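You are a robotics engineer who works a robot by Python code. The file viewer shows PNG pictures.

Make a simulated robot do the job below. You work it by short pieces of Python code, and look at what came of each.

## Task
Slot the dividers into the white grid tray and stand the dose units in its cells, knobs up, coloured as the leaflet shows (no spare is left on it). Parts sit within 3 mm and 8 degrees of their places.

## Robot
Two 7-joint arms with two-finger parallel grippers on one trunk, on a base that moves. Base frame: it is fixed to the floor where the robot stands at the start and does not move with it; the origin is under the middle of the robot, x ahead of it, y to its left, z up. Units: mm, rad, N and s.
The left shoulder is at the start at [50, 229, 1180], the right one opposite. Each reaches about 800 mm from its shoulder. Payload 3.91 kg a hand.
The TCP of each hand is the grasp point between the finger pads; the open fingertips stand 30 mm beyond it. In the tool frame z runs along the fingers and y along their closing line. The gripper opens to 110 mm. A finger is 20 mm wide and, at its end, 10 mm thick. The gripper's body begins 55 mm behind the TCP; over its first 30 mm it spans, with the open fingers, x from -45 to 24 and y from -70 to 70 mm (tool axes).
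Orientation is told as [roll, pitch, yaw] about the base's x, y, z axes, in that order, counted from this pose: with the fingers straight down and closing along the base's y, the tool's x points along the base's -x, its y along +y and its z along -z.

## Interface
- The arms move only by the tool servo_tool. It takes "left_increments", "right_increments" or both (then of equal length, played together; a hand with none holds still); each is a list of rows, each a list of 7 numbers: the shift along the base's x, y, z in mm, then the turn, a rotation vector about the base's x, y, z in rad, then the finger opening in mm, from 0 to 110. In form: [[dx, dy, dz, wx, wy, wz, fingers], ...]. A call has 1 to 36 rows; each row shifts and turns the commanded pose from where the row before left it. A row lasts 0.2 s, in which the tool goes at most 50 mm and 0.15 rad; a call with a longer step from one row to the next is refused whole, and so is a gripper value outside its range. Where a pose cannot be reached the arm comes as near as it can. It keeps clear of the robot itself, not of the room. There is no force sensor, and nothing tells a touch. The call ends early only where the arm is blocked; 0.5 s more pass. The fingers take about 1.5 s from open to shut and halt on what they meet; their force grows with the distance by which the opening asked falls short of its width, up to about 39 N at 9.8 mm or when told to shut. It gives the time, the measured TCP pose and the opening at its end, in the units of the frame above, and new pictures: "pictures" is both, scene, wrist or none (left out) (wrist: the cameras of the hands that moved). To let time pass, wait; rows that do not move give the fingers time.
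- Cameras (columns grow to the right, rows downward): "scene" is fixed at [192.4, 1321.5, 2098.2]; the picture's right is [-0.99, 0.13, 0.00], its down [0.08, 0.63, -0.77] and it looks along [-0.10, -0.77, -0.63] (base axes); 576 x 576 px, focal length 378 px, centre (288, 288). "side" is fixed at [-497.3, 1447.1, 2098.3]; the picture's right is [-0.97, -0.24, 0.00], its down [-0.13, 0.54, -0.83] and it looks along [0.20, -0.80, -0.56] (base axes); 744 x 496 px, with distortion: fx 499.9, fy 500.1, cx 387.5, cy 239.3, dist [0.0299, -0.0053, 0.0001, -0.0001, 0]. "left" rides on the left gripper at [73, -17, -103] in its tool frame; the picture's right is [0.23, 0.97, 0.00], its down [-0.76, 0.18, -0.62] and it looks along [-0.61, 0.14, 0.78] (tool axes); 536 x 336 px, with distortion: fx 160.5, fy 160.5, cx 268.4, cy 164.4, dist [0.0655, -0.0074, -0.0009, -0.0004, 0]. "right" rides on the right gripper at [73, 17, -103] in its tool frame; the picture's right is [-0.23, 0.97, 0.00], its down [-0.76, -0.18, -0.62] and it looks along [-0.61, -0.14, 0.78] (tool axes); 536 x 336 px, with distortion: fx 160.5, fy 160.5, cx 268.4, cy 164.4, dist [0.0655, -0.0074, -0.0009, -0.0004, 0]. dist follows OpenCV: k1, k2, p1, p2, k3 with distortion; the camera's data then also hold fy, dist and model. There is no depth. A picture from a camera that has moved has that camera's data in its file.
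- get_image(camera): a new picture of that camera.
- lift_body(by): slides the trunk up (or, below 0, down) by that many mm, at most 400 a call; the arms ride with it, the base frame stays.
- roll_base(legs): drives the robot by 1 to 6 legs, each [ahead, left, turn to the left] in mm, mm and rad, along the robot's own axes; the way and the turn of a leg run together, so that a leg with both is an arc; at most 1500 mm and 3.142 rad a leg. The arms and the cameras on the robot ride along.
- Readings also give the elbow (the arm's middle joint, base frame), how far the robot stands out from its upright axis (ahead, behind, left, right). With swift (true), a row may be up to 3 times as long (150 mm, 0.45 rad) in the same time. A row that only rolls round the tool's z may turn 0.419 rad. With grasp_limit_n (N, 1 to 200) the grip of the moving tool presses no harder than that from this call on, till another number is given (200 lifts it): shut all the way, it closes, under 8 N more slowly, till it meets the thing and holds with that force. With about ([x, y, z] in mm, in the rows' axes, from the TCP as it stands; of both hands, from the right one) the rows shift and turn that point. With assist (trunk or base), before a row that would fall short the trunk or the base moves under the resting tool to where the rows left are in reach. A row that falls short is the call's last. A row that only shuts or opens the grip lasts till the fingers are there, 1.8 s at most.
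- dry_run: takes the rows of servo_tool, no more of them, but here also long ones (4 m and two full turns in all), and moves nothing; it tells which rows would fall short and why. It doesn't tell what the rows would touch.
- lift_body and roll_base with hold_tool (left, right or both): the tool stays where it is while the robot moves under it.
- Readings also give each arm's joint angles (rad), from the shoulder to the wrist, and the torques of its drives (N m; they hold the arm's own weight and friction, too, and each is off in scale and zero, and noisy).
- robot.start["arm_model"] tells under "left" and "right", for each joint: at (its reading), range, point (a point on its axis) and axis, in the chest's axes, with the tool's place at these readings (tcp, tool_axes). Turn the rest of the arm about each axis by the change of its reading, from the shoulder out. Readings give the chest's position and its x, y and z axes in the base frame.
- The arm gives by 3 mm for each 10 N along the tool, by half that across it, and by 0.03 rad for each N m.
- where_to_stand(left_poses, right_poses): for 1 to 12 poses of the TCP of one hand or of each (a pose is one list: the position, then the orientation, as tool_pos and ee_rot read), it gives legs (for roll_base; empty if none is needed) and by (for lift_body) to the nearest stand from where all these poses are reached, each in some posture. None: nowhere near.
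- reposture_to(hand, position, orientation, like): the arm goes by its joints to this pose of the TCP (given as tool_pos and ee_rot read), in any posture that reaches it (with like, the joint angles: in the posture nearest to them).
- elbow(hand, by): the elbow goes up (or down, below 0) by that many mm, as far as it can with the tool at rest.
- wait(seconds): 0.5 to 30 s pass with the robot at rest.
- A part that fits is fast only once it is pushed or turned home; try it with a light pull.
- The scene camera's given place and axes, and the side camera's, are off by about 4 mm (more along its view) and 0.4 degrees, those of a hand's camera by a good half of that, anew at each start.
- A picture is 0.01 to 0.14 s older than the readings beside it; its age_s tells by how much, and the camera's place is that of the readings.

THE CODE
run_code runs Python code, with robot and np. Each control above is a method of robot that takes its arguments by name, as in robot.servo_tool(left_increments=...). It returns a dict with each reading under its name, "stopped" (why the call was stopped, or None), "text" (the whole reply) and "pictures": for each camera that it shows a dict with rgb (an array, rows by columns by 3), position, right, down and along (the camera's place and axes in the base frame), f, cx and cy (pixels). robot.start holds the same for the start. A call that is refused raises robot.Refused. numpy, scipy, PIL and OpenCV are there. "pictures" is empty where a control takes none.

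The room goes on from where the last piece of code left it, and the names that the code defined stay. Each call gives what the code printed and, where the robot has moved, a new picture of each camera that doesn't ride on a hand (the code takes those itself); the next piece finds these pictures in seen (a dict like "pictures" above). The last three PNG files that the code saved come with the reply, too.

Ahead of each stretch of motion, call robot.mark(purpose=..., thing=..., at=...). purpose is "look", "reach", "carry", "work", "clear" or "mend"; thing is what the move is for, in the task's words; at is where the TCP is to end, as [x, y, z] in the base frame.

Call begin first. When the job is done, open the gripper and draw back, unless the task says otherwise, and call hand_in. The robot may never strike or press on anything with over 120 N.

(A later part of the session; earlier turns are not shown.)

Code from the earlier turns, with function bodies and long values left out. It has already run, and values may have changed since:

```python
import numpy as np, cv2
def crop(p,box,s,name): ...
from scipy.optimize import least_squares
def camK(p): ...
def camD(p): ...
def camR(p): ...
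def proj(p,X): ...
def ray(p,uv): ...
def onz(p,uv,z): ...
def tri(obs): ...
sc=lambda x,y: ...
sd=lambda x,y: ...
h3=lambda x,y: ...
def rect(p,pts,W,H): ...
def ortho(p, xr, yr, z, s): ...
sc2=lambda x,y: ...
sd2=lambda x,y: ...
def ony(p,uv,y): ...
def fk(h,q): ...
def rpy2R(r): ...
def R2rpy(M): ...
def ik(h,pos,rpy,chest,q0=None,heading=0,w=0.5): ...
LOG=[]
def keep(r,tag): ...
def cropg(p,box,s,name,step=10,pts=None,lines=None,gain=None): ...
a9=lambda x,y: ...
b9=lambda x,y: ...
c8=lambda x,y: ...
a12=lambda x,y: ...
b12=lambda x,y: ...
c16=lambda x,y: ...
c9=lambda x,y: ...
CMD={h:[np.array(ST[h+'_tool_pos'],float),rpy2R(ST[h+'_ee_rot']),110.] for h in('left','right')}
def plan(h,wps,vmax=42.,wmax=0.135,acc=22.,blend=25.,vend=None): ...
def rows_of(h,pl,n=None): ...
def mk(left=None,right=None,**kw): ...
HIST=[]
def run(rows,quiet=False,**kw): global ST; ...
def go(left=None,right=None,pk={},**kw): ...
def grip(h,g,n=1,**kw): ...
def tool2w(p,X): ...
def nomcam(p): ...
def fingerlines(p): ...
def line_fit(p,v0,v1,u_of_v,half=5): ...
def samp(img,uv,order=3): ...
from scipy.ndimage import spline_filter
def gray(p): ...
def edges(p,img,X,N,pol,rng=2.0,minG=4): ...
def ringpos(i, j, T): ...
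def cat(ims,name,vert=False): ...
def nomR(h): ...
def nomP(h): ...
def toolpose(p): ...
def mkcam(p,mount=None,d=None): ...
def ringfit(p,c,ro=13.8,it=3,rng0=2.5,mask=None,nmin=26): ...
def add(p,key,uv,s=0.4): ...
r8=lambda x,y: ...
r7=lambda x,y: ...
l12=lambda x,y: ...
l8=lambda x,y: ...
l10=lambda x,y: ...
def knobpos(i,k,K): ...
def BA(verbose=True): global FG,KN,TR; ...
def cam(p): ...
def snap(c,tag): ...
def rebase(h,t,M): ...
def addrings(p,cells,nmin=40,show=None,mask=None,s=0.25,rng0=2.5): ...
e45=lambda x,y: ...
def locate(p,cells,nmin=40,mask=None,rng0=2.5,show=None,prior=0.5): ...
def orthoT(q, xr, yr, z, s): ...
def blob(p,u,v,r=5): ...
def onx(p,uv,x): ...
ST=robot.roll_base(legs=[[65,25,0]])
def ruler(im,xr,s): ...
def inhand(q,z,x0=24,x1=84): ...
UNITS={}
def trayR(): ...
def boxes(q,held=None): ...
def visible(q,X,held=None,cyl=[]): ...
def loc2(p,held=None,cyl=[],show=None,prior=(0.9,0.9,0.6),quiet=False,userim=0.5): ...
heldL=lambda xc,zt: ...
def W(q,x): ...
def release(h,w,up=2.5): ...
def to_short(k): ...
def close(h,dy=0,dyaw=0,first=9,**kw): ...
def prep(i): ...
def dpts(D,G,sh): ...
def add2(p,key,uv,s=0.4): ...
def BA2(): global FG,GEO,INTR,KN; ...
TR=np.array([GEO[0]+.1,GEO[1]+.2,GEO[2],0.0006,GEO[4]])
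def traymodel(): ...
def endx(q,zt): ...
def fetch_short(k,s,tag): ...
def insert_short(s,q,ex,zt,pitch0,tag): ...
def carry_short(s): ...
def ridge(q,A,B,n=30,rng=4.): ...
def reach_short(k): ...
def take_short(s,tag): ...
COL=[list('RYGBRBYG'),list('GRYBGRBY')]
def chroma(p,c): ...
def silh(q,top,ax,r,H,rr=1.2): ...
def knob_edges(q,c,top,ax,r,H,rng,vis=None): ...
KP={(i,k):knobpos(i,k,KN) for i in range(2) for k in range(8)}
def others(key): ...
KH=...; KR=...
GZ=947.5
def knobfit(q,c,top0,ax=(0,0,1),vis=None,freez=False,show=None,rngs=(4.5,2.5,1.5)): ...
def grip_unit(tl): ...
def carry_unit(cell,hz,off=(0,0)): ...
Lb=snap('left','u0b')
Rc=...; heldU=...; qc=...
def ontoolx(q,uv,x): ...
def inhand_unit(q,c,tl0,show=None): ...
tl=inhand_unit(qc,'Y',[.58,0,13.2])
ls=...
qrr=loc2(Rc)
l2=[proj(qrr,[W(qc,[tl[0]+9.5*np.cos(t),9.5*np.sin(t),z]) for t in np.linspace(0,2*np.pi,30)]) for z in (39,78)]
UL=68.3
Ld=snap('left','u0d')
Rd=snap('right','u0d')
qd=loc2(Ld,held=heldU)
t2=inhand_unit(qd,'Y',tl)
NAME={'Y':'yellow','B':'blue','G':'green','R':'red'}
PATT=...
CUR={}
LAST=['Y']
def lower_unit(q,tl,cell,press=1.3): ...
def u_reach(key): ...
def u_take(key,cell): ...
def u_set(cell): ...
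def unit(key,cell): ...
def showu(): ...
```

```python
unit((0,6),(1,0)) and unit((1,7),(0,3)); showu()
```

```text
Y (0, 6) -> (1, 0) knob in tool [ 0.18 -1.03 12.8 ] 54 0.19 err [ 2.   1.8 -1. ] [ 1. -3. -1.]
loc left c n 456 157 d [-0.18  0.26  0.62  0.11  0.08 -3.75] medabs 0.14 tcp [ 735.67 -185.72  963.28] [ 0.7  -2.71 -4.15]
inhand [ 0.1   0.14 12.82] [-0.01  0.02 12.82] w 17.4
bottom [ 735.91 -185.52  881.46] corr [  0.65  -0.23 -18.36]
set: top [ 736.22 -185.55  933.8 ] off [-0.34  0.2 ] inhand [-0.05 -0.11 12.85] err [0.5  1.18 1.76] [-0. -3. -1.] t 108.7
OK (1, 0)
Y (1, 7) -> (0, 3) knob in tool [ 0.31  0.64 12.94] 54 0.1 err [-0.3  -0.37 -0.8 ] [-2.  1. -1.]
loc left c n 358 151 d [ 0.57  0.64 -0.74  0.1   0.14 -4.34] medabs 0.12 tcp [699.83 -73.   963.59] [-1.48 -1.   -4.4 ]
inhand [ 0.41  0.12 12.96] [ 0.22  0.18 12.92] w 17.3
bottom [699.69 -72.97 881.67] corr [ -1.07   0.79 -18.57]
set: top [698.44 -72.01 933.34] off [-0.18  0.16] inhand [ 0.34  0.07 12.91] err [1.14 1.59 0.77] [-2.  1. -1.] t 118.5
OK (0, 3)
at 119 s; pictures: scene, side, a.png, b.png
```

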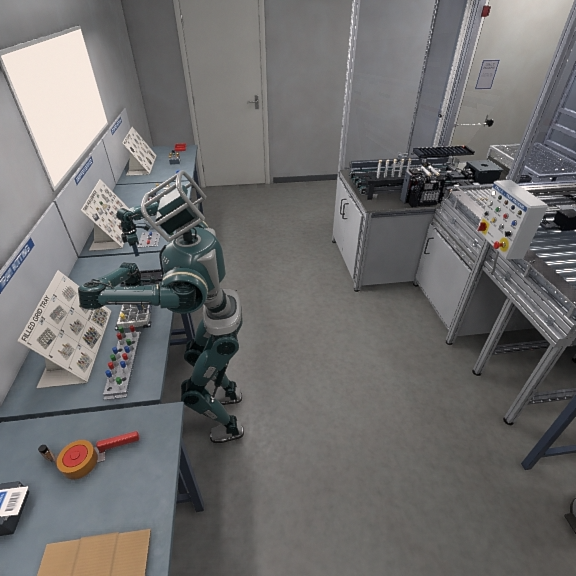

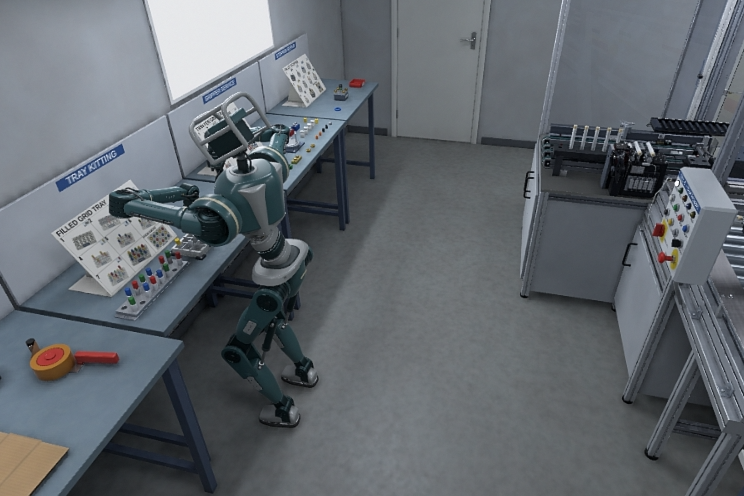

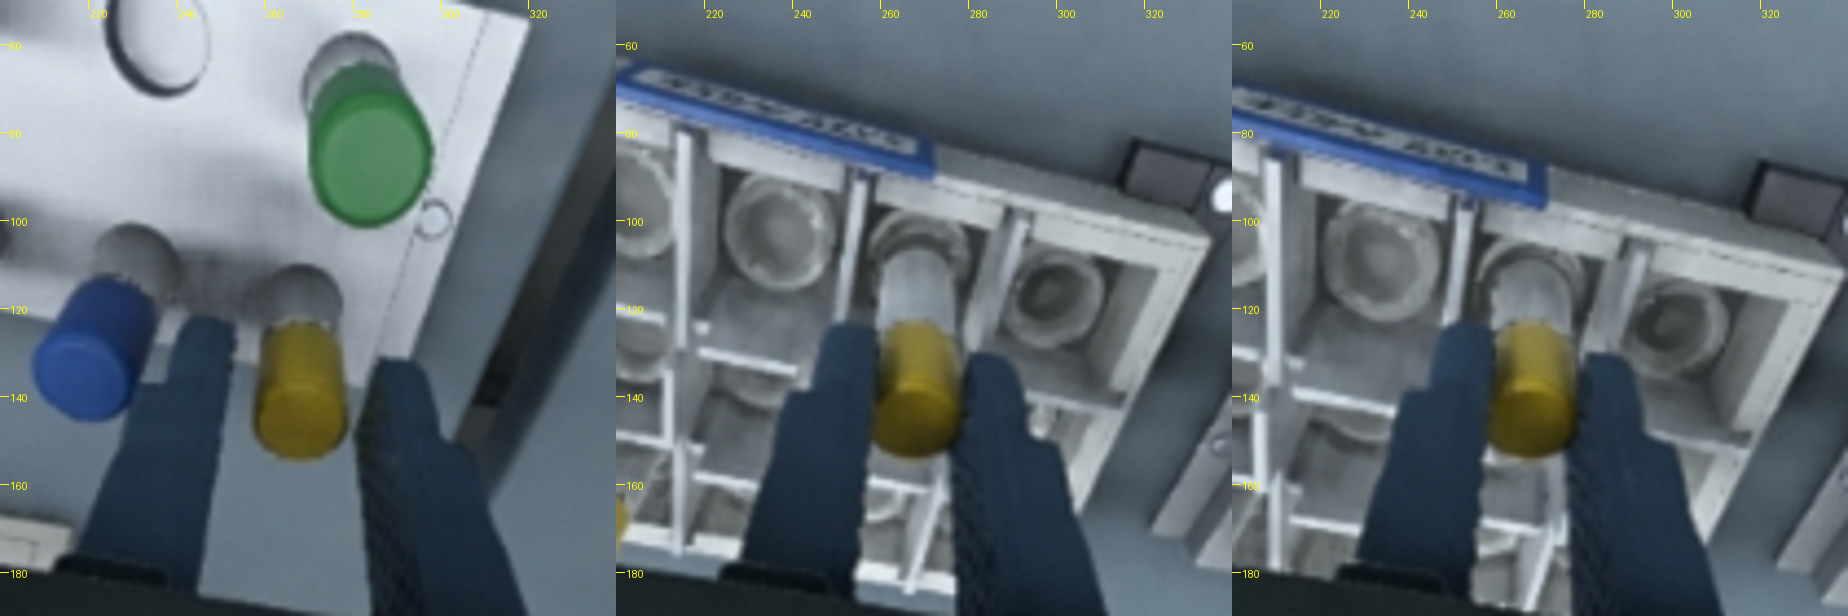

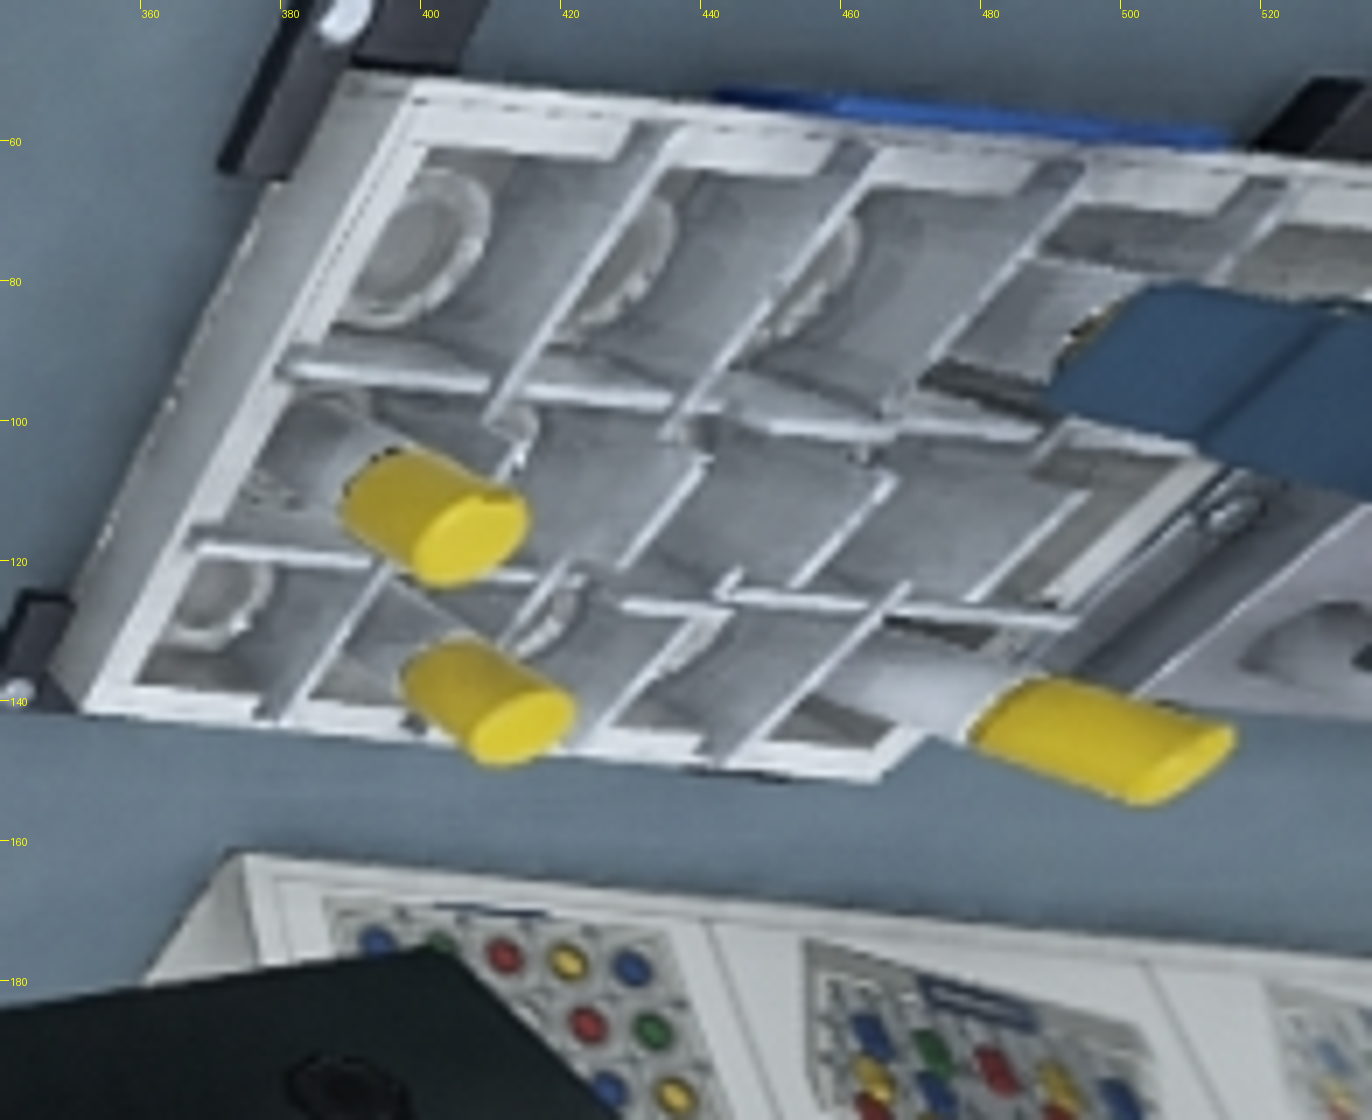

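```python
TR[1]-=0.6; TR[3]=0.0035
_cu=carry_unit
def carry_unit(cell,hz,off=(0,0)):
    p=CMD['left'][0]; t=ringpos(*cell,TR)[:2]+[off[0]-0.3,0.3]
    return mk(left=[dict(p=[p[0],p[1],1040],v=28,b=28),dict(p=[t[0],t[1],1040],rpy=[0,0,0],v=46,b=28),dict(p=[t[0],t[1],hz],v=26)])
unit((1,3),(2,3)) and unit((0,3),(1,1)); showu()
```

```text
B (1, 3) -> (2, 3) knob in tool [-0.52 -1.   12.29] 12 0.11 err [-1.3   0.71 -1.7 ] [-4.   -4.   -0.01]
PAUSED (2, 3)
at 122 s; pictures: scene, side, a.png, b.png
```

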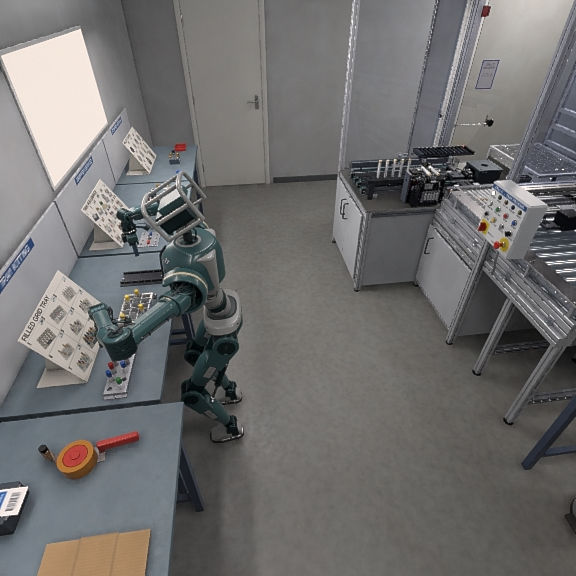

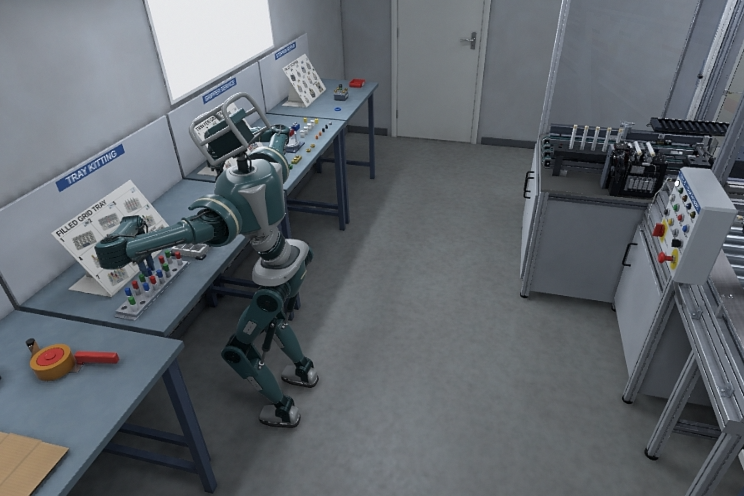

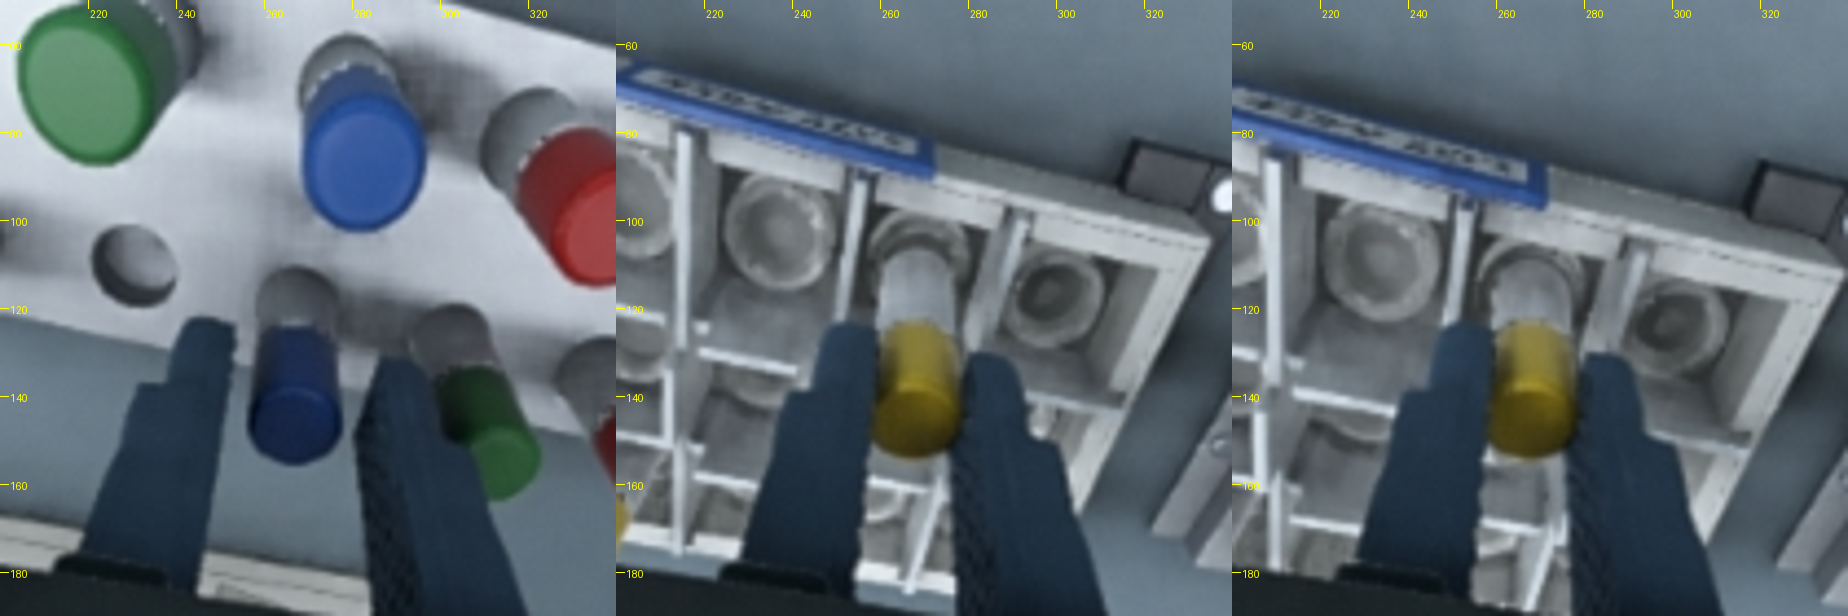

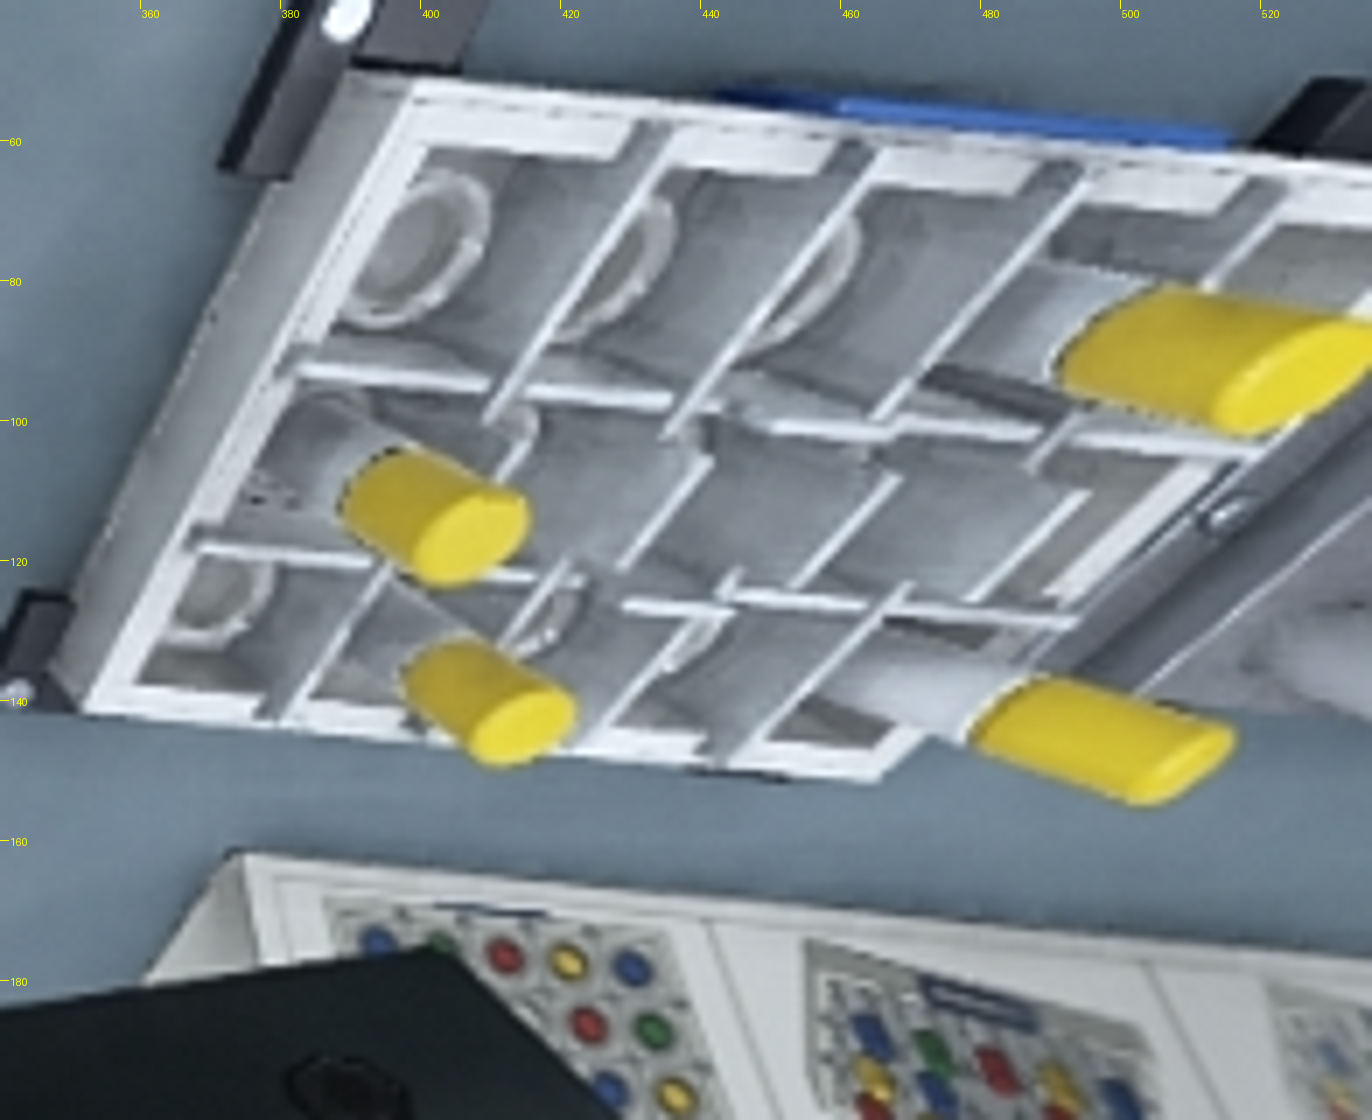

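```python
def chroma(p,c):
    src=p.get('src',p); k='cx'+c
    if k not in src:
        r,g,b=[src['rgb'][...,i].astype(float) for i in range(3)]
        v={'R':(r-0.8*(g+b))*.7,'Y':((r+g)/2-b)*0.8,'G':(g-0.7*(r+b))*1.2,'B':(b-1.8*r)}[c]
        src[k]=spline_filter(v,3)
    return src[k]
q=cam(CUR['a']); sh_=[]
for key in [(1,3),(0,3),(0,2),(0,4),(1,4)]:
    top,n,e=knobfit(q,COL[key[0]][key[1]],KP[key],vis=lambda X:visible(q,X,cyl=others(key)),show=sh_); print(key,top-KP[key],n,e,(top-q['tcp'])@q['M'])
print(inhand_unit(q,'B',[-.5,-1,12]))
cropg(q,(200,50,340,190),8,'a.png',pts=np.vstack(sh_))
```

```text
(1, 3) [-0.91  0.65  0.78] 54 0.1914394302826138 [ 0.52 -0.55 10.8 ]
(0, 3) [-0.44  0.47  2.06] 53 0.1619807281569342 [46.05 -0.74  9.33]
(0, 2) [-0.74  1.52  2.97] 53 0.12918667093953218 [ 46.35 -39.66   8.52]
(0, 4) [-0.28  0.1   1.17] 53 0.15026789352179545 [45.89 38.86 10.12]
(1, 4) [-0.41  0.81 -0.02] 24 0.1035630172223882 [ 0.02 39.58 11.51]
[-0.21 -0.2  11.96]
at 122 s; pictures: a.png
```

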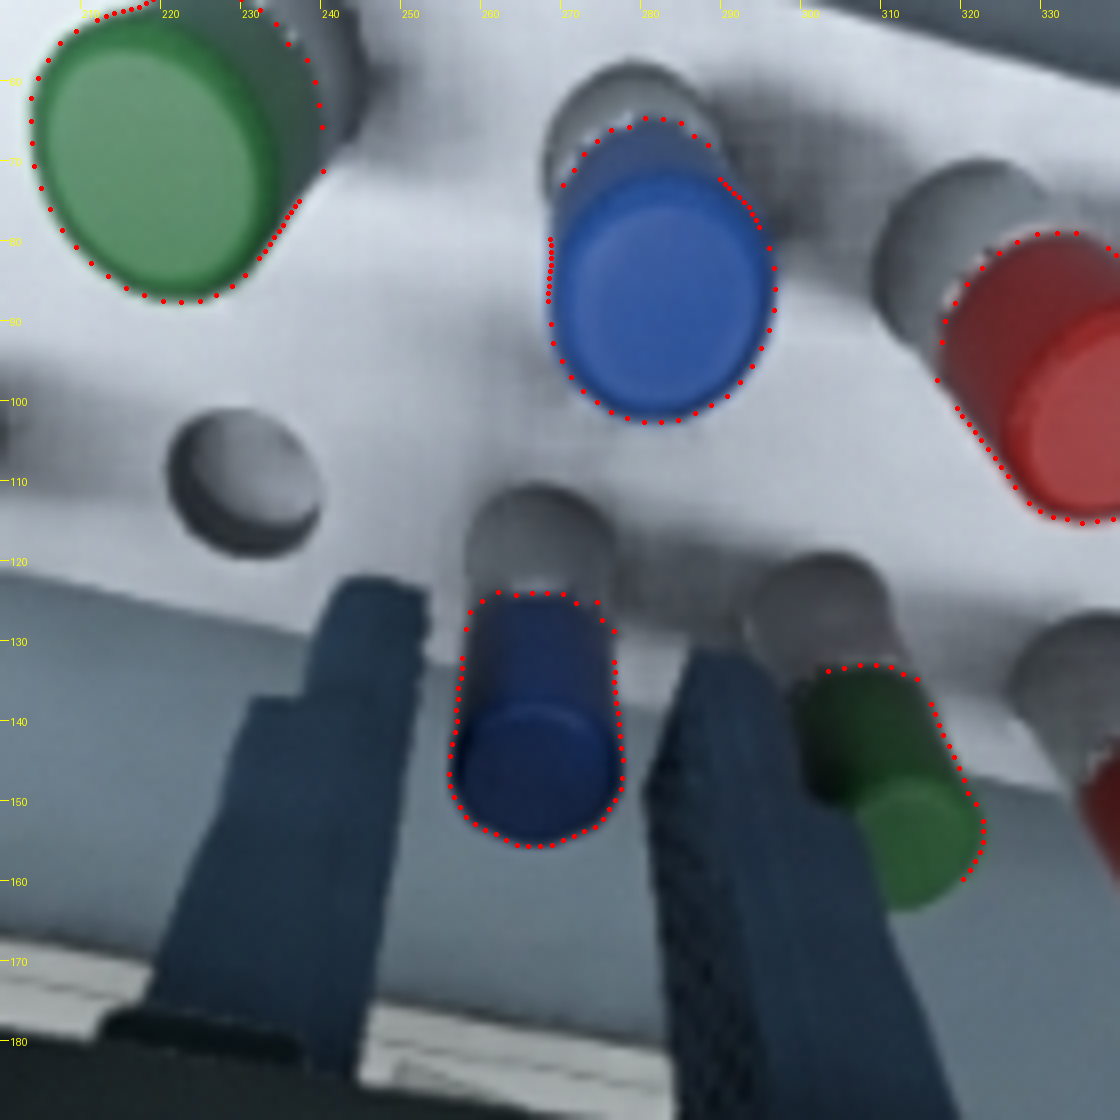

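```python
KRc={'Y':8.75,'B':9.0,'G':9.0,'R':9.0}
def knobfit(q,c,top0,ax=(0,0,1),vis=None,sz=0.12,show=None,rngs=(4.5,2.5,1.5)):
    top=np.array(top0,float); R_=KRc[c]
    for rng in rngs:
        a,n,ok,K=knob_edges(q,c,top,ax,R_,KH,rng,vis=vis)
        if ok.sum()<8: return None,ok.sum(),9
        r=least_squares(lambda x:np.r_[np.sqrt(2*(np.sqrt(1+((((proj(q,silh(q,x,ax,R_,KH)[0])-a)*n).sum(1))[ok]/.5)**2)-1)+1e-9),(x[2]-top0[2])/sz],top); top=r.x
    if show is not None: show.append(a[ok])
    return top,int(ok.sum()),float(np.median(np.abs(r.fun))*.5)
def inhand_unit(q,c,tl0,show=None):
    ax=-q['M'][:,2]; top=W(q,tl0); R_=KRc[c]
    for rng in (3,1.5):
        a,n,ok,K=knob_edges(q,c,top,ax,R_,KH,rng); X,N,_=silh(q,top,ax,R_,KH); ok&=(K>0)&(np.abs(N@q['M'][:,1])<0.75)
        if ok.sum()<6: return None
        r=least_squares(lambda x:np.r_[(((proj(q,silh(q,W(q,x),ax,R_,KH)[0])-a)*n).sum(1))[ok]/.5,(x[2]-tl0[2])/.25,(x[1]-0.1)/.3],(top-q['tcp'])@q['M'],loss='soft_l1'); top=W(q,r.x)
    if show is not None: show.append(a[ok])
    return r.x
for k in KP: KP[k][2]=934.5
ok=u_take((1,3),(2,3)) and u_set((2,3)); print(ok)
ok and unit((0,3),(1,1)); showu()
```

```text
B (1, 3) -> (2, 3) knob in tool [-0.07 -0.43 12.45] 54 0.13 err [-1.3   0.71 -1.7 ] [-4.   -4.   -0.01]
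loc left c n 414 257 d [-0.27 -1.26  0.19  0.02  0.05 -2.24] medabs 0.11 tcp [774.31 -72.76 963.94] [ 3.51 -0.75 -1.72]
inhand [ 0.08  0.19 12.5 ] [-0.05  0.14 12.58] w 17.3
bottom [774.42 -72.32 882.37] corr [ -0.18  -0.3  -19.27]
set: top [773.79 -72.38 933.62] off [-0.45  0.25] inhand [-0.05  0.2  12.63] err [-1.54  1.32  1.47] [ 3. -1.  0.] t 126.6
True
B (0, 3) -> (1, 1) knob in tool [ 1.42  0.5  12.94] 54 0.1 err [ 0.5   0.81 -0.9 ] [-1. -4. -1.]
loc left c n 430 156 d [-0.26  0.09  0.39  0.05  0.06 -0.31] medabs 0.11 tcp [ 738.9  -147.68  964.61] [-0.49 -4.81 -1.32]
inhand [ 1.62  0.25 12.96] [ 1.68  0.07 12.95] w 17.1
bottom [ 737.62 -147.57  882.65] corr [ -0.98  -0.92 -19.55]
set: top [ 735.97 -149.11  933.77] off [-0.67 -0.62] inhand [ 1.43  0.11 13.06] err [0.51 0.   2.05] [-1. -4. -1.] t 135.1
OK (1, 1)
at 135 s; pictures: scene, side, a.png, b.png
```

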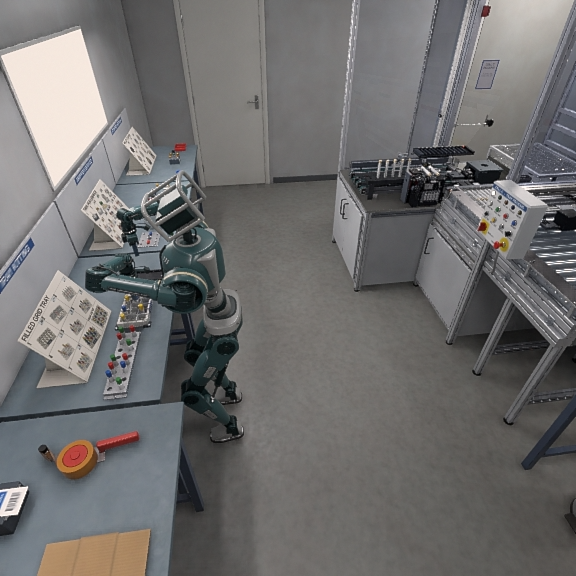

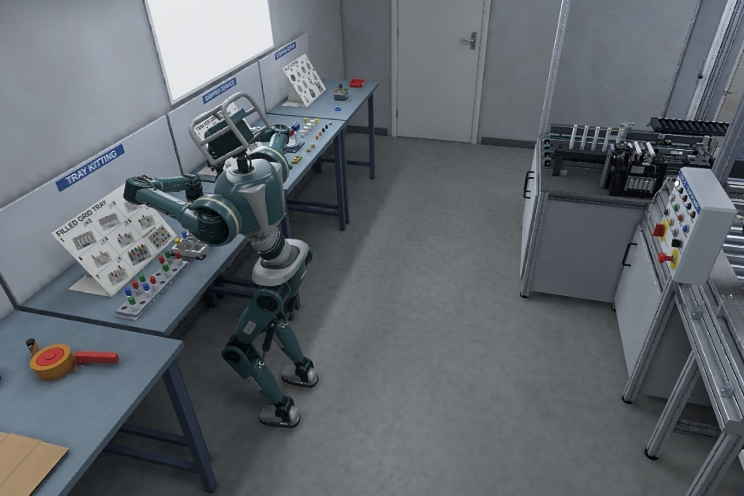

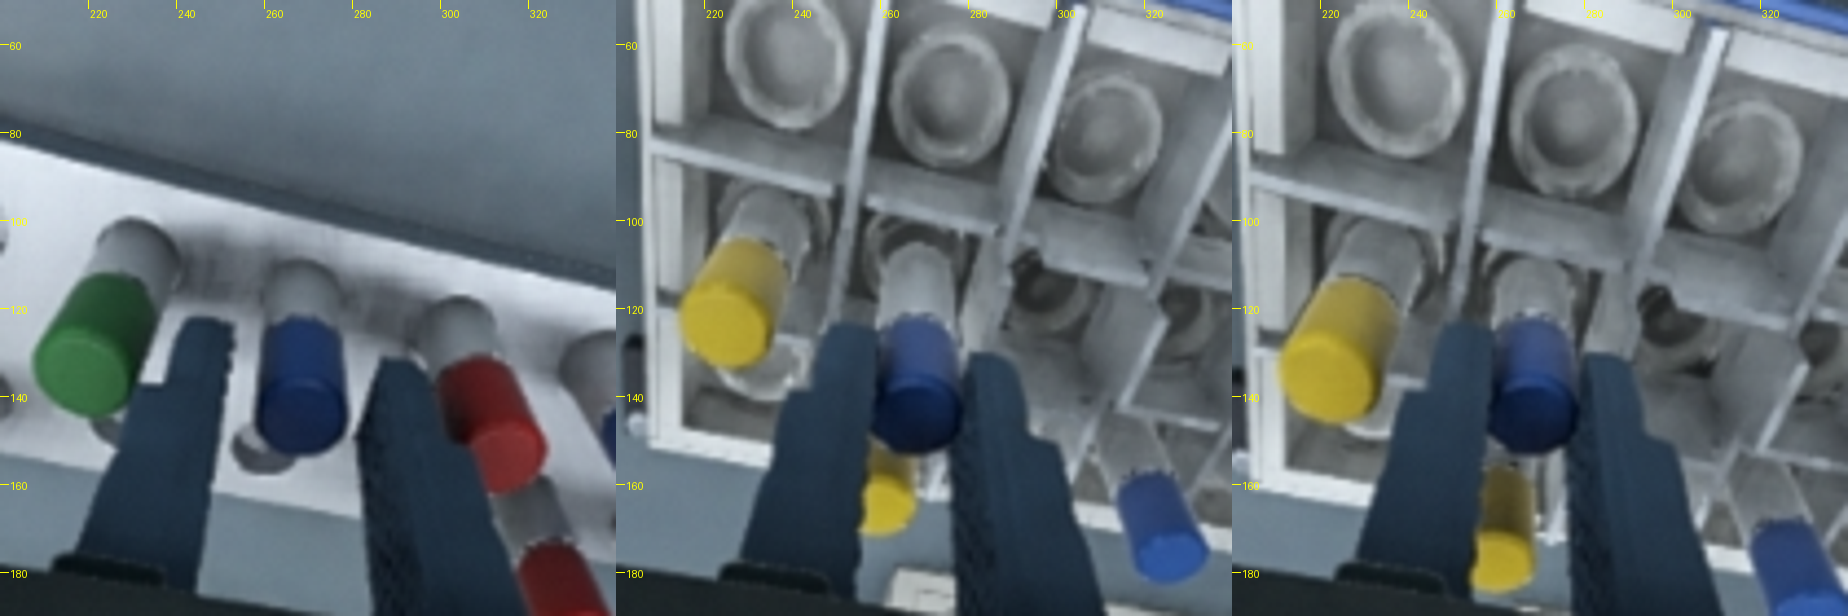

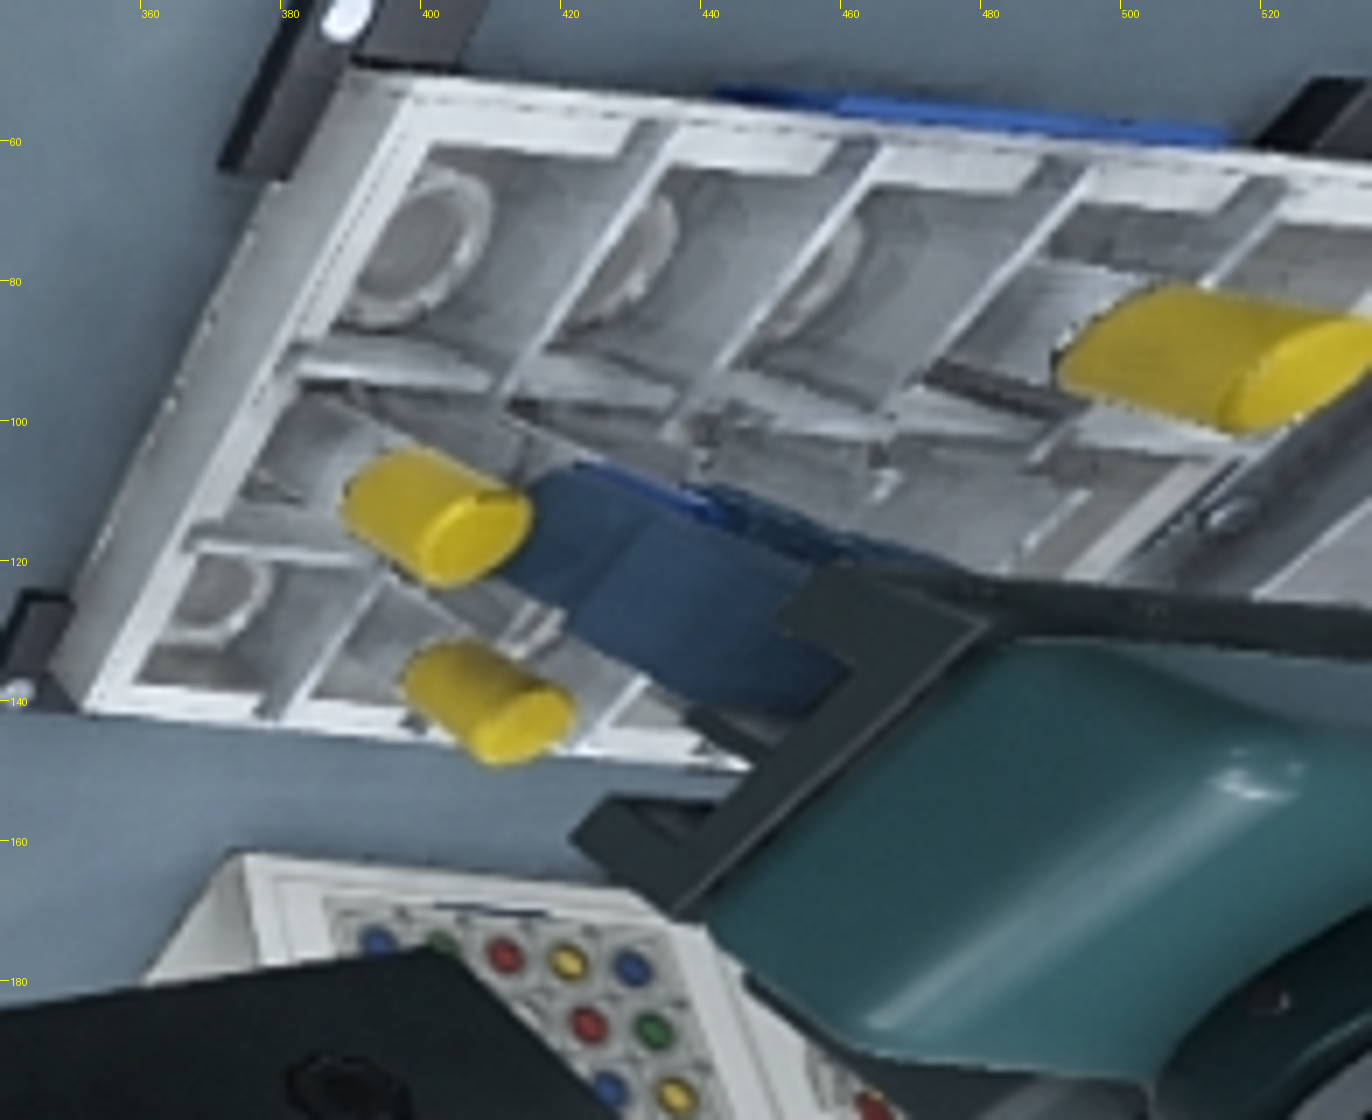

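```python
unit((0,5),(0,0)) and unit((1,6),(0,4)); showu()
```

```text
B (0, 5) -> (0, 0) knob in tool [ 0.77  0.41 12.86] 54 0.1 err [ 1.5  -0.13  0.7 ] [-1. -1. -2.]
loc left c n 271 70 d [ 1.51 -0.18  0.28  0.1  -0.01 -0.11] medabs 0.12 tcp [ 699.79 -186.78  965.17] [-0.48 -1.29 -1.98]
inhand [ 0.83  0.25 12.91] [ 0.92  0.19 12.89] w 17.3
bottom [ 698.98 -186.67  883.28] corr [ -0.07   0.19 -20.18]
set: top [ 699.43 -185.9   933.38] off [0.52 0.58] inhand [ 0.85  0.25 12.96] err [0.63 0.4  2.38] [-2.  1. -1.] t 145.2
OK (0, 0)
B (1, 6) -> (0, 4) knob in tool [ 0.97 -0.13 13.2 ] 54 0.11 err [1.2 0.1 0.4] [ 0.01 -3.    5.  ]
loc left c n 256 73 d [ 0.8  -0.3   0.05 -0.05 -0.   -2.28] medabs 0.18 tcp [699.17 -35.65 963.98] [-0.39 -2.3   3.55]
inhand [ 1.28  0.21 13.3 ] [ 1.23  0.2  13.4 ] w 17.0
bottom [698.13 -35.54 881.57] corr [  0.25   0.52 -18.47]
set: top [698.35 -34.73 934.01] off [-0.03  0.29] inhand [ 1.47  0.05 13.4 ] err [-0.22  1.3   1.77] [ 2.   -0.99  7.  ] t 154.4
OK (0, 4)
at 154 s; pictures: scene, side, a.png, b.png
```

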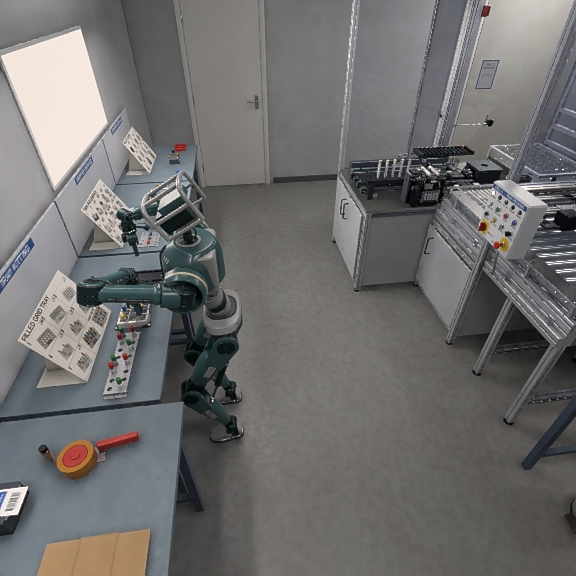

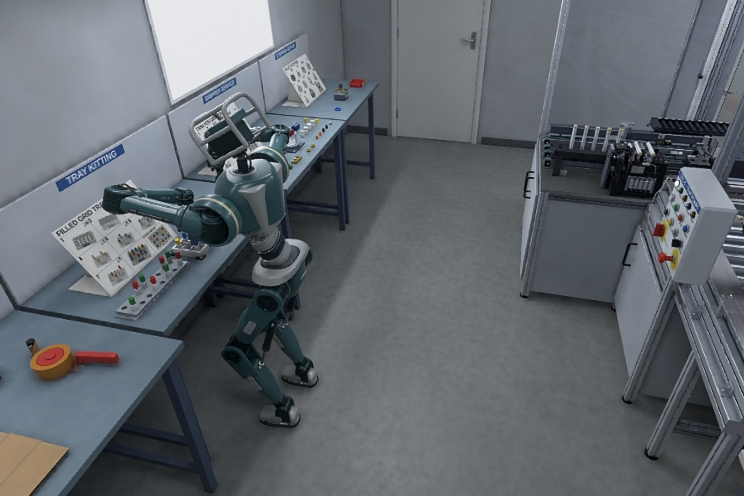

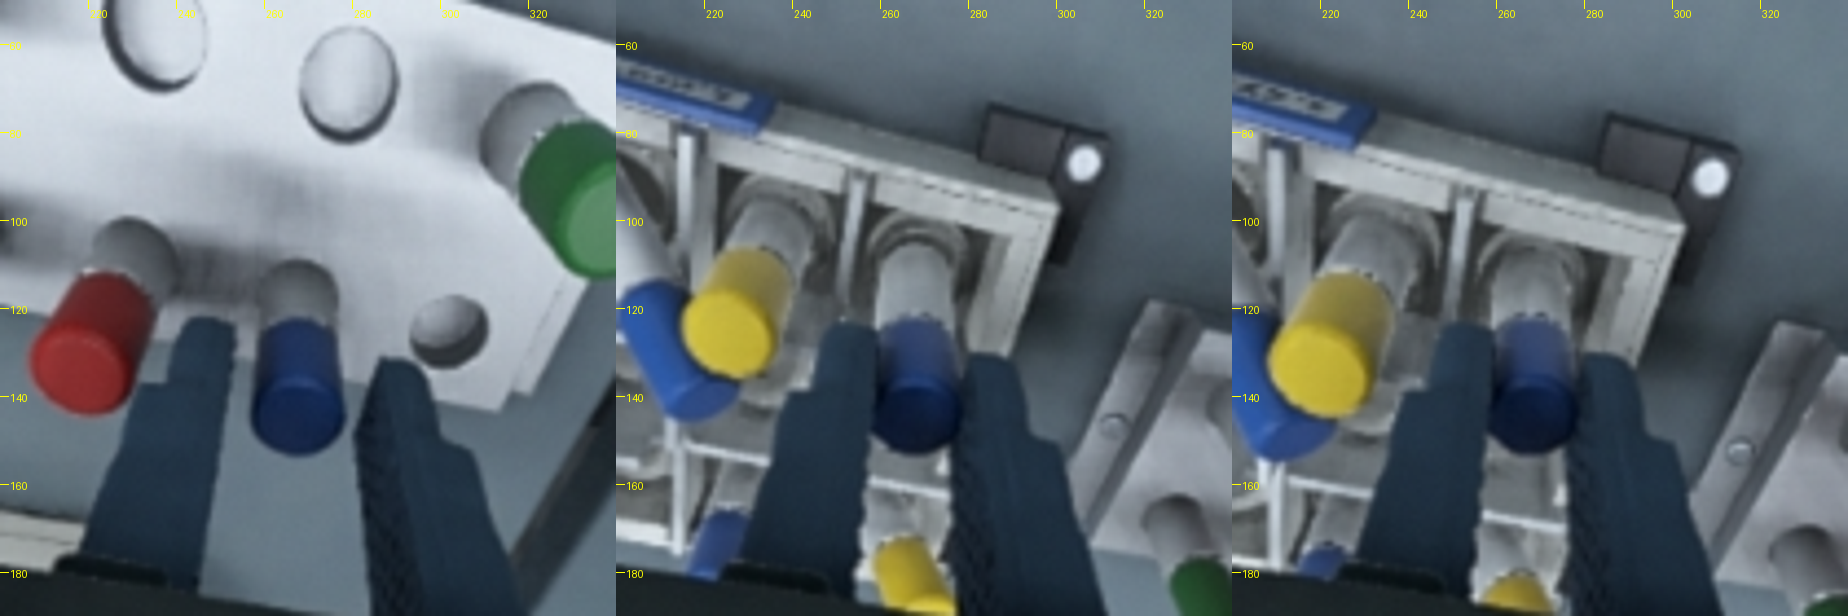

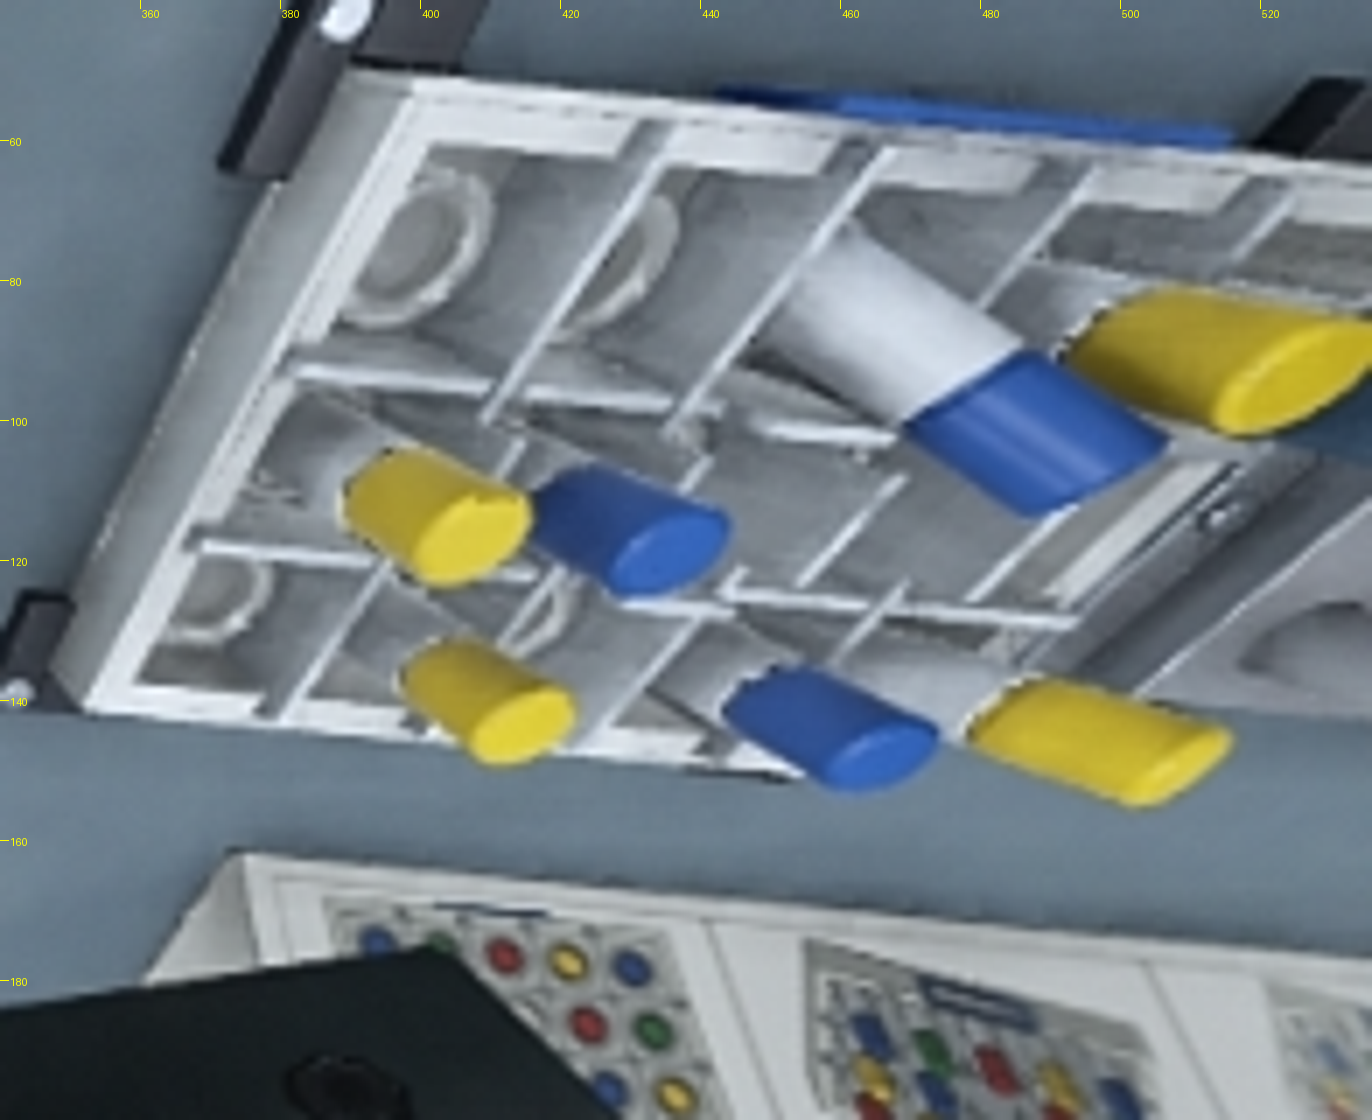

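```python
p=CMD['left'][0]; t=KP[1,0]
rows=mk(left=[dict(p=[p[0],p[1],994],g=26,v=28,b=22),dict(p=[t[0],t[1],994],g=29,v=46,b=22),dict(p=[t[0],t[1],GZ],g=28,v=22)])
print('rows as u_reach plans them (before the release):'); print(np.array(rows['left_increments'])[:5])
Ld=CUR['d']; Lc=CUR['c']; Rr=LOG[-1]
cropg(Ld,(120,60,300,200),8,'a.png'); cropg(Lc,(120,60,300,200),8,'b.png'); cropg(Rr,(430,50,536,130),13,'c.png',step=5)
```

```text
rows as u_reach plans them (before the release):
[[  0.     0.    14.65   0.     0.     0.    14.08]
 [  2.56   4.41  28.4    0.     0.     0.    24.07]
 [ 20.99  36.16   5.92   0.     0.     0.    27.18]
 [ 22.5   38.75   0.     0.     0.     0.    28.3 ]
 [ 13.6   23.42 -14.16   0.     0.     0.    28.67]]
at 154 s; pictures: a.png, b.png, c.png
```

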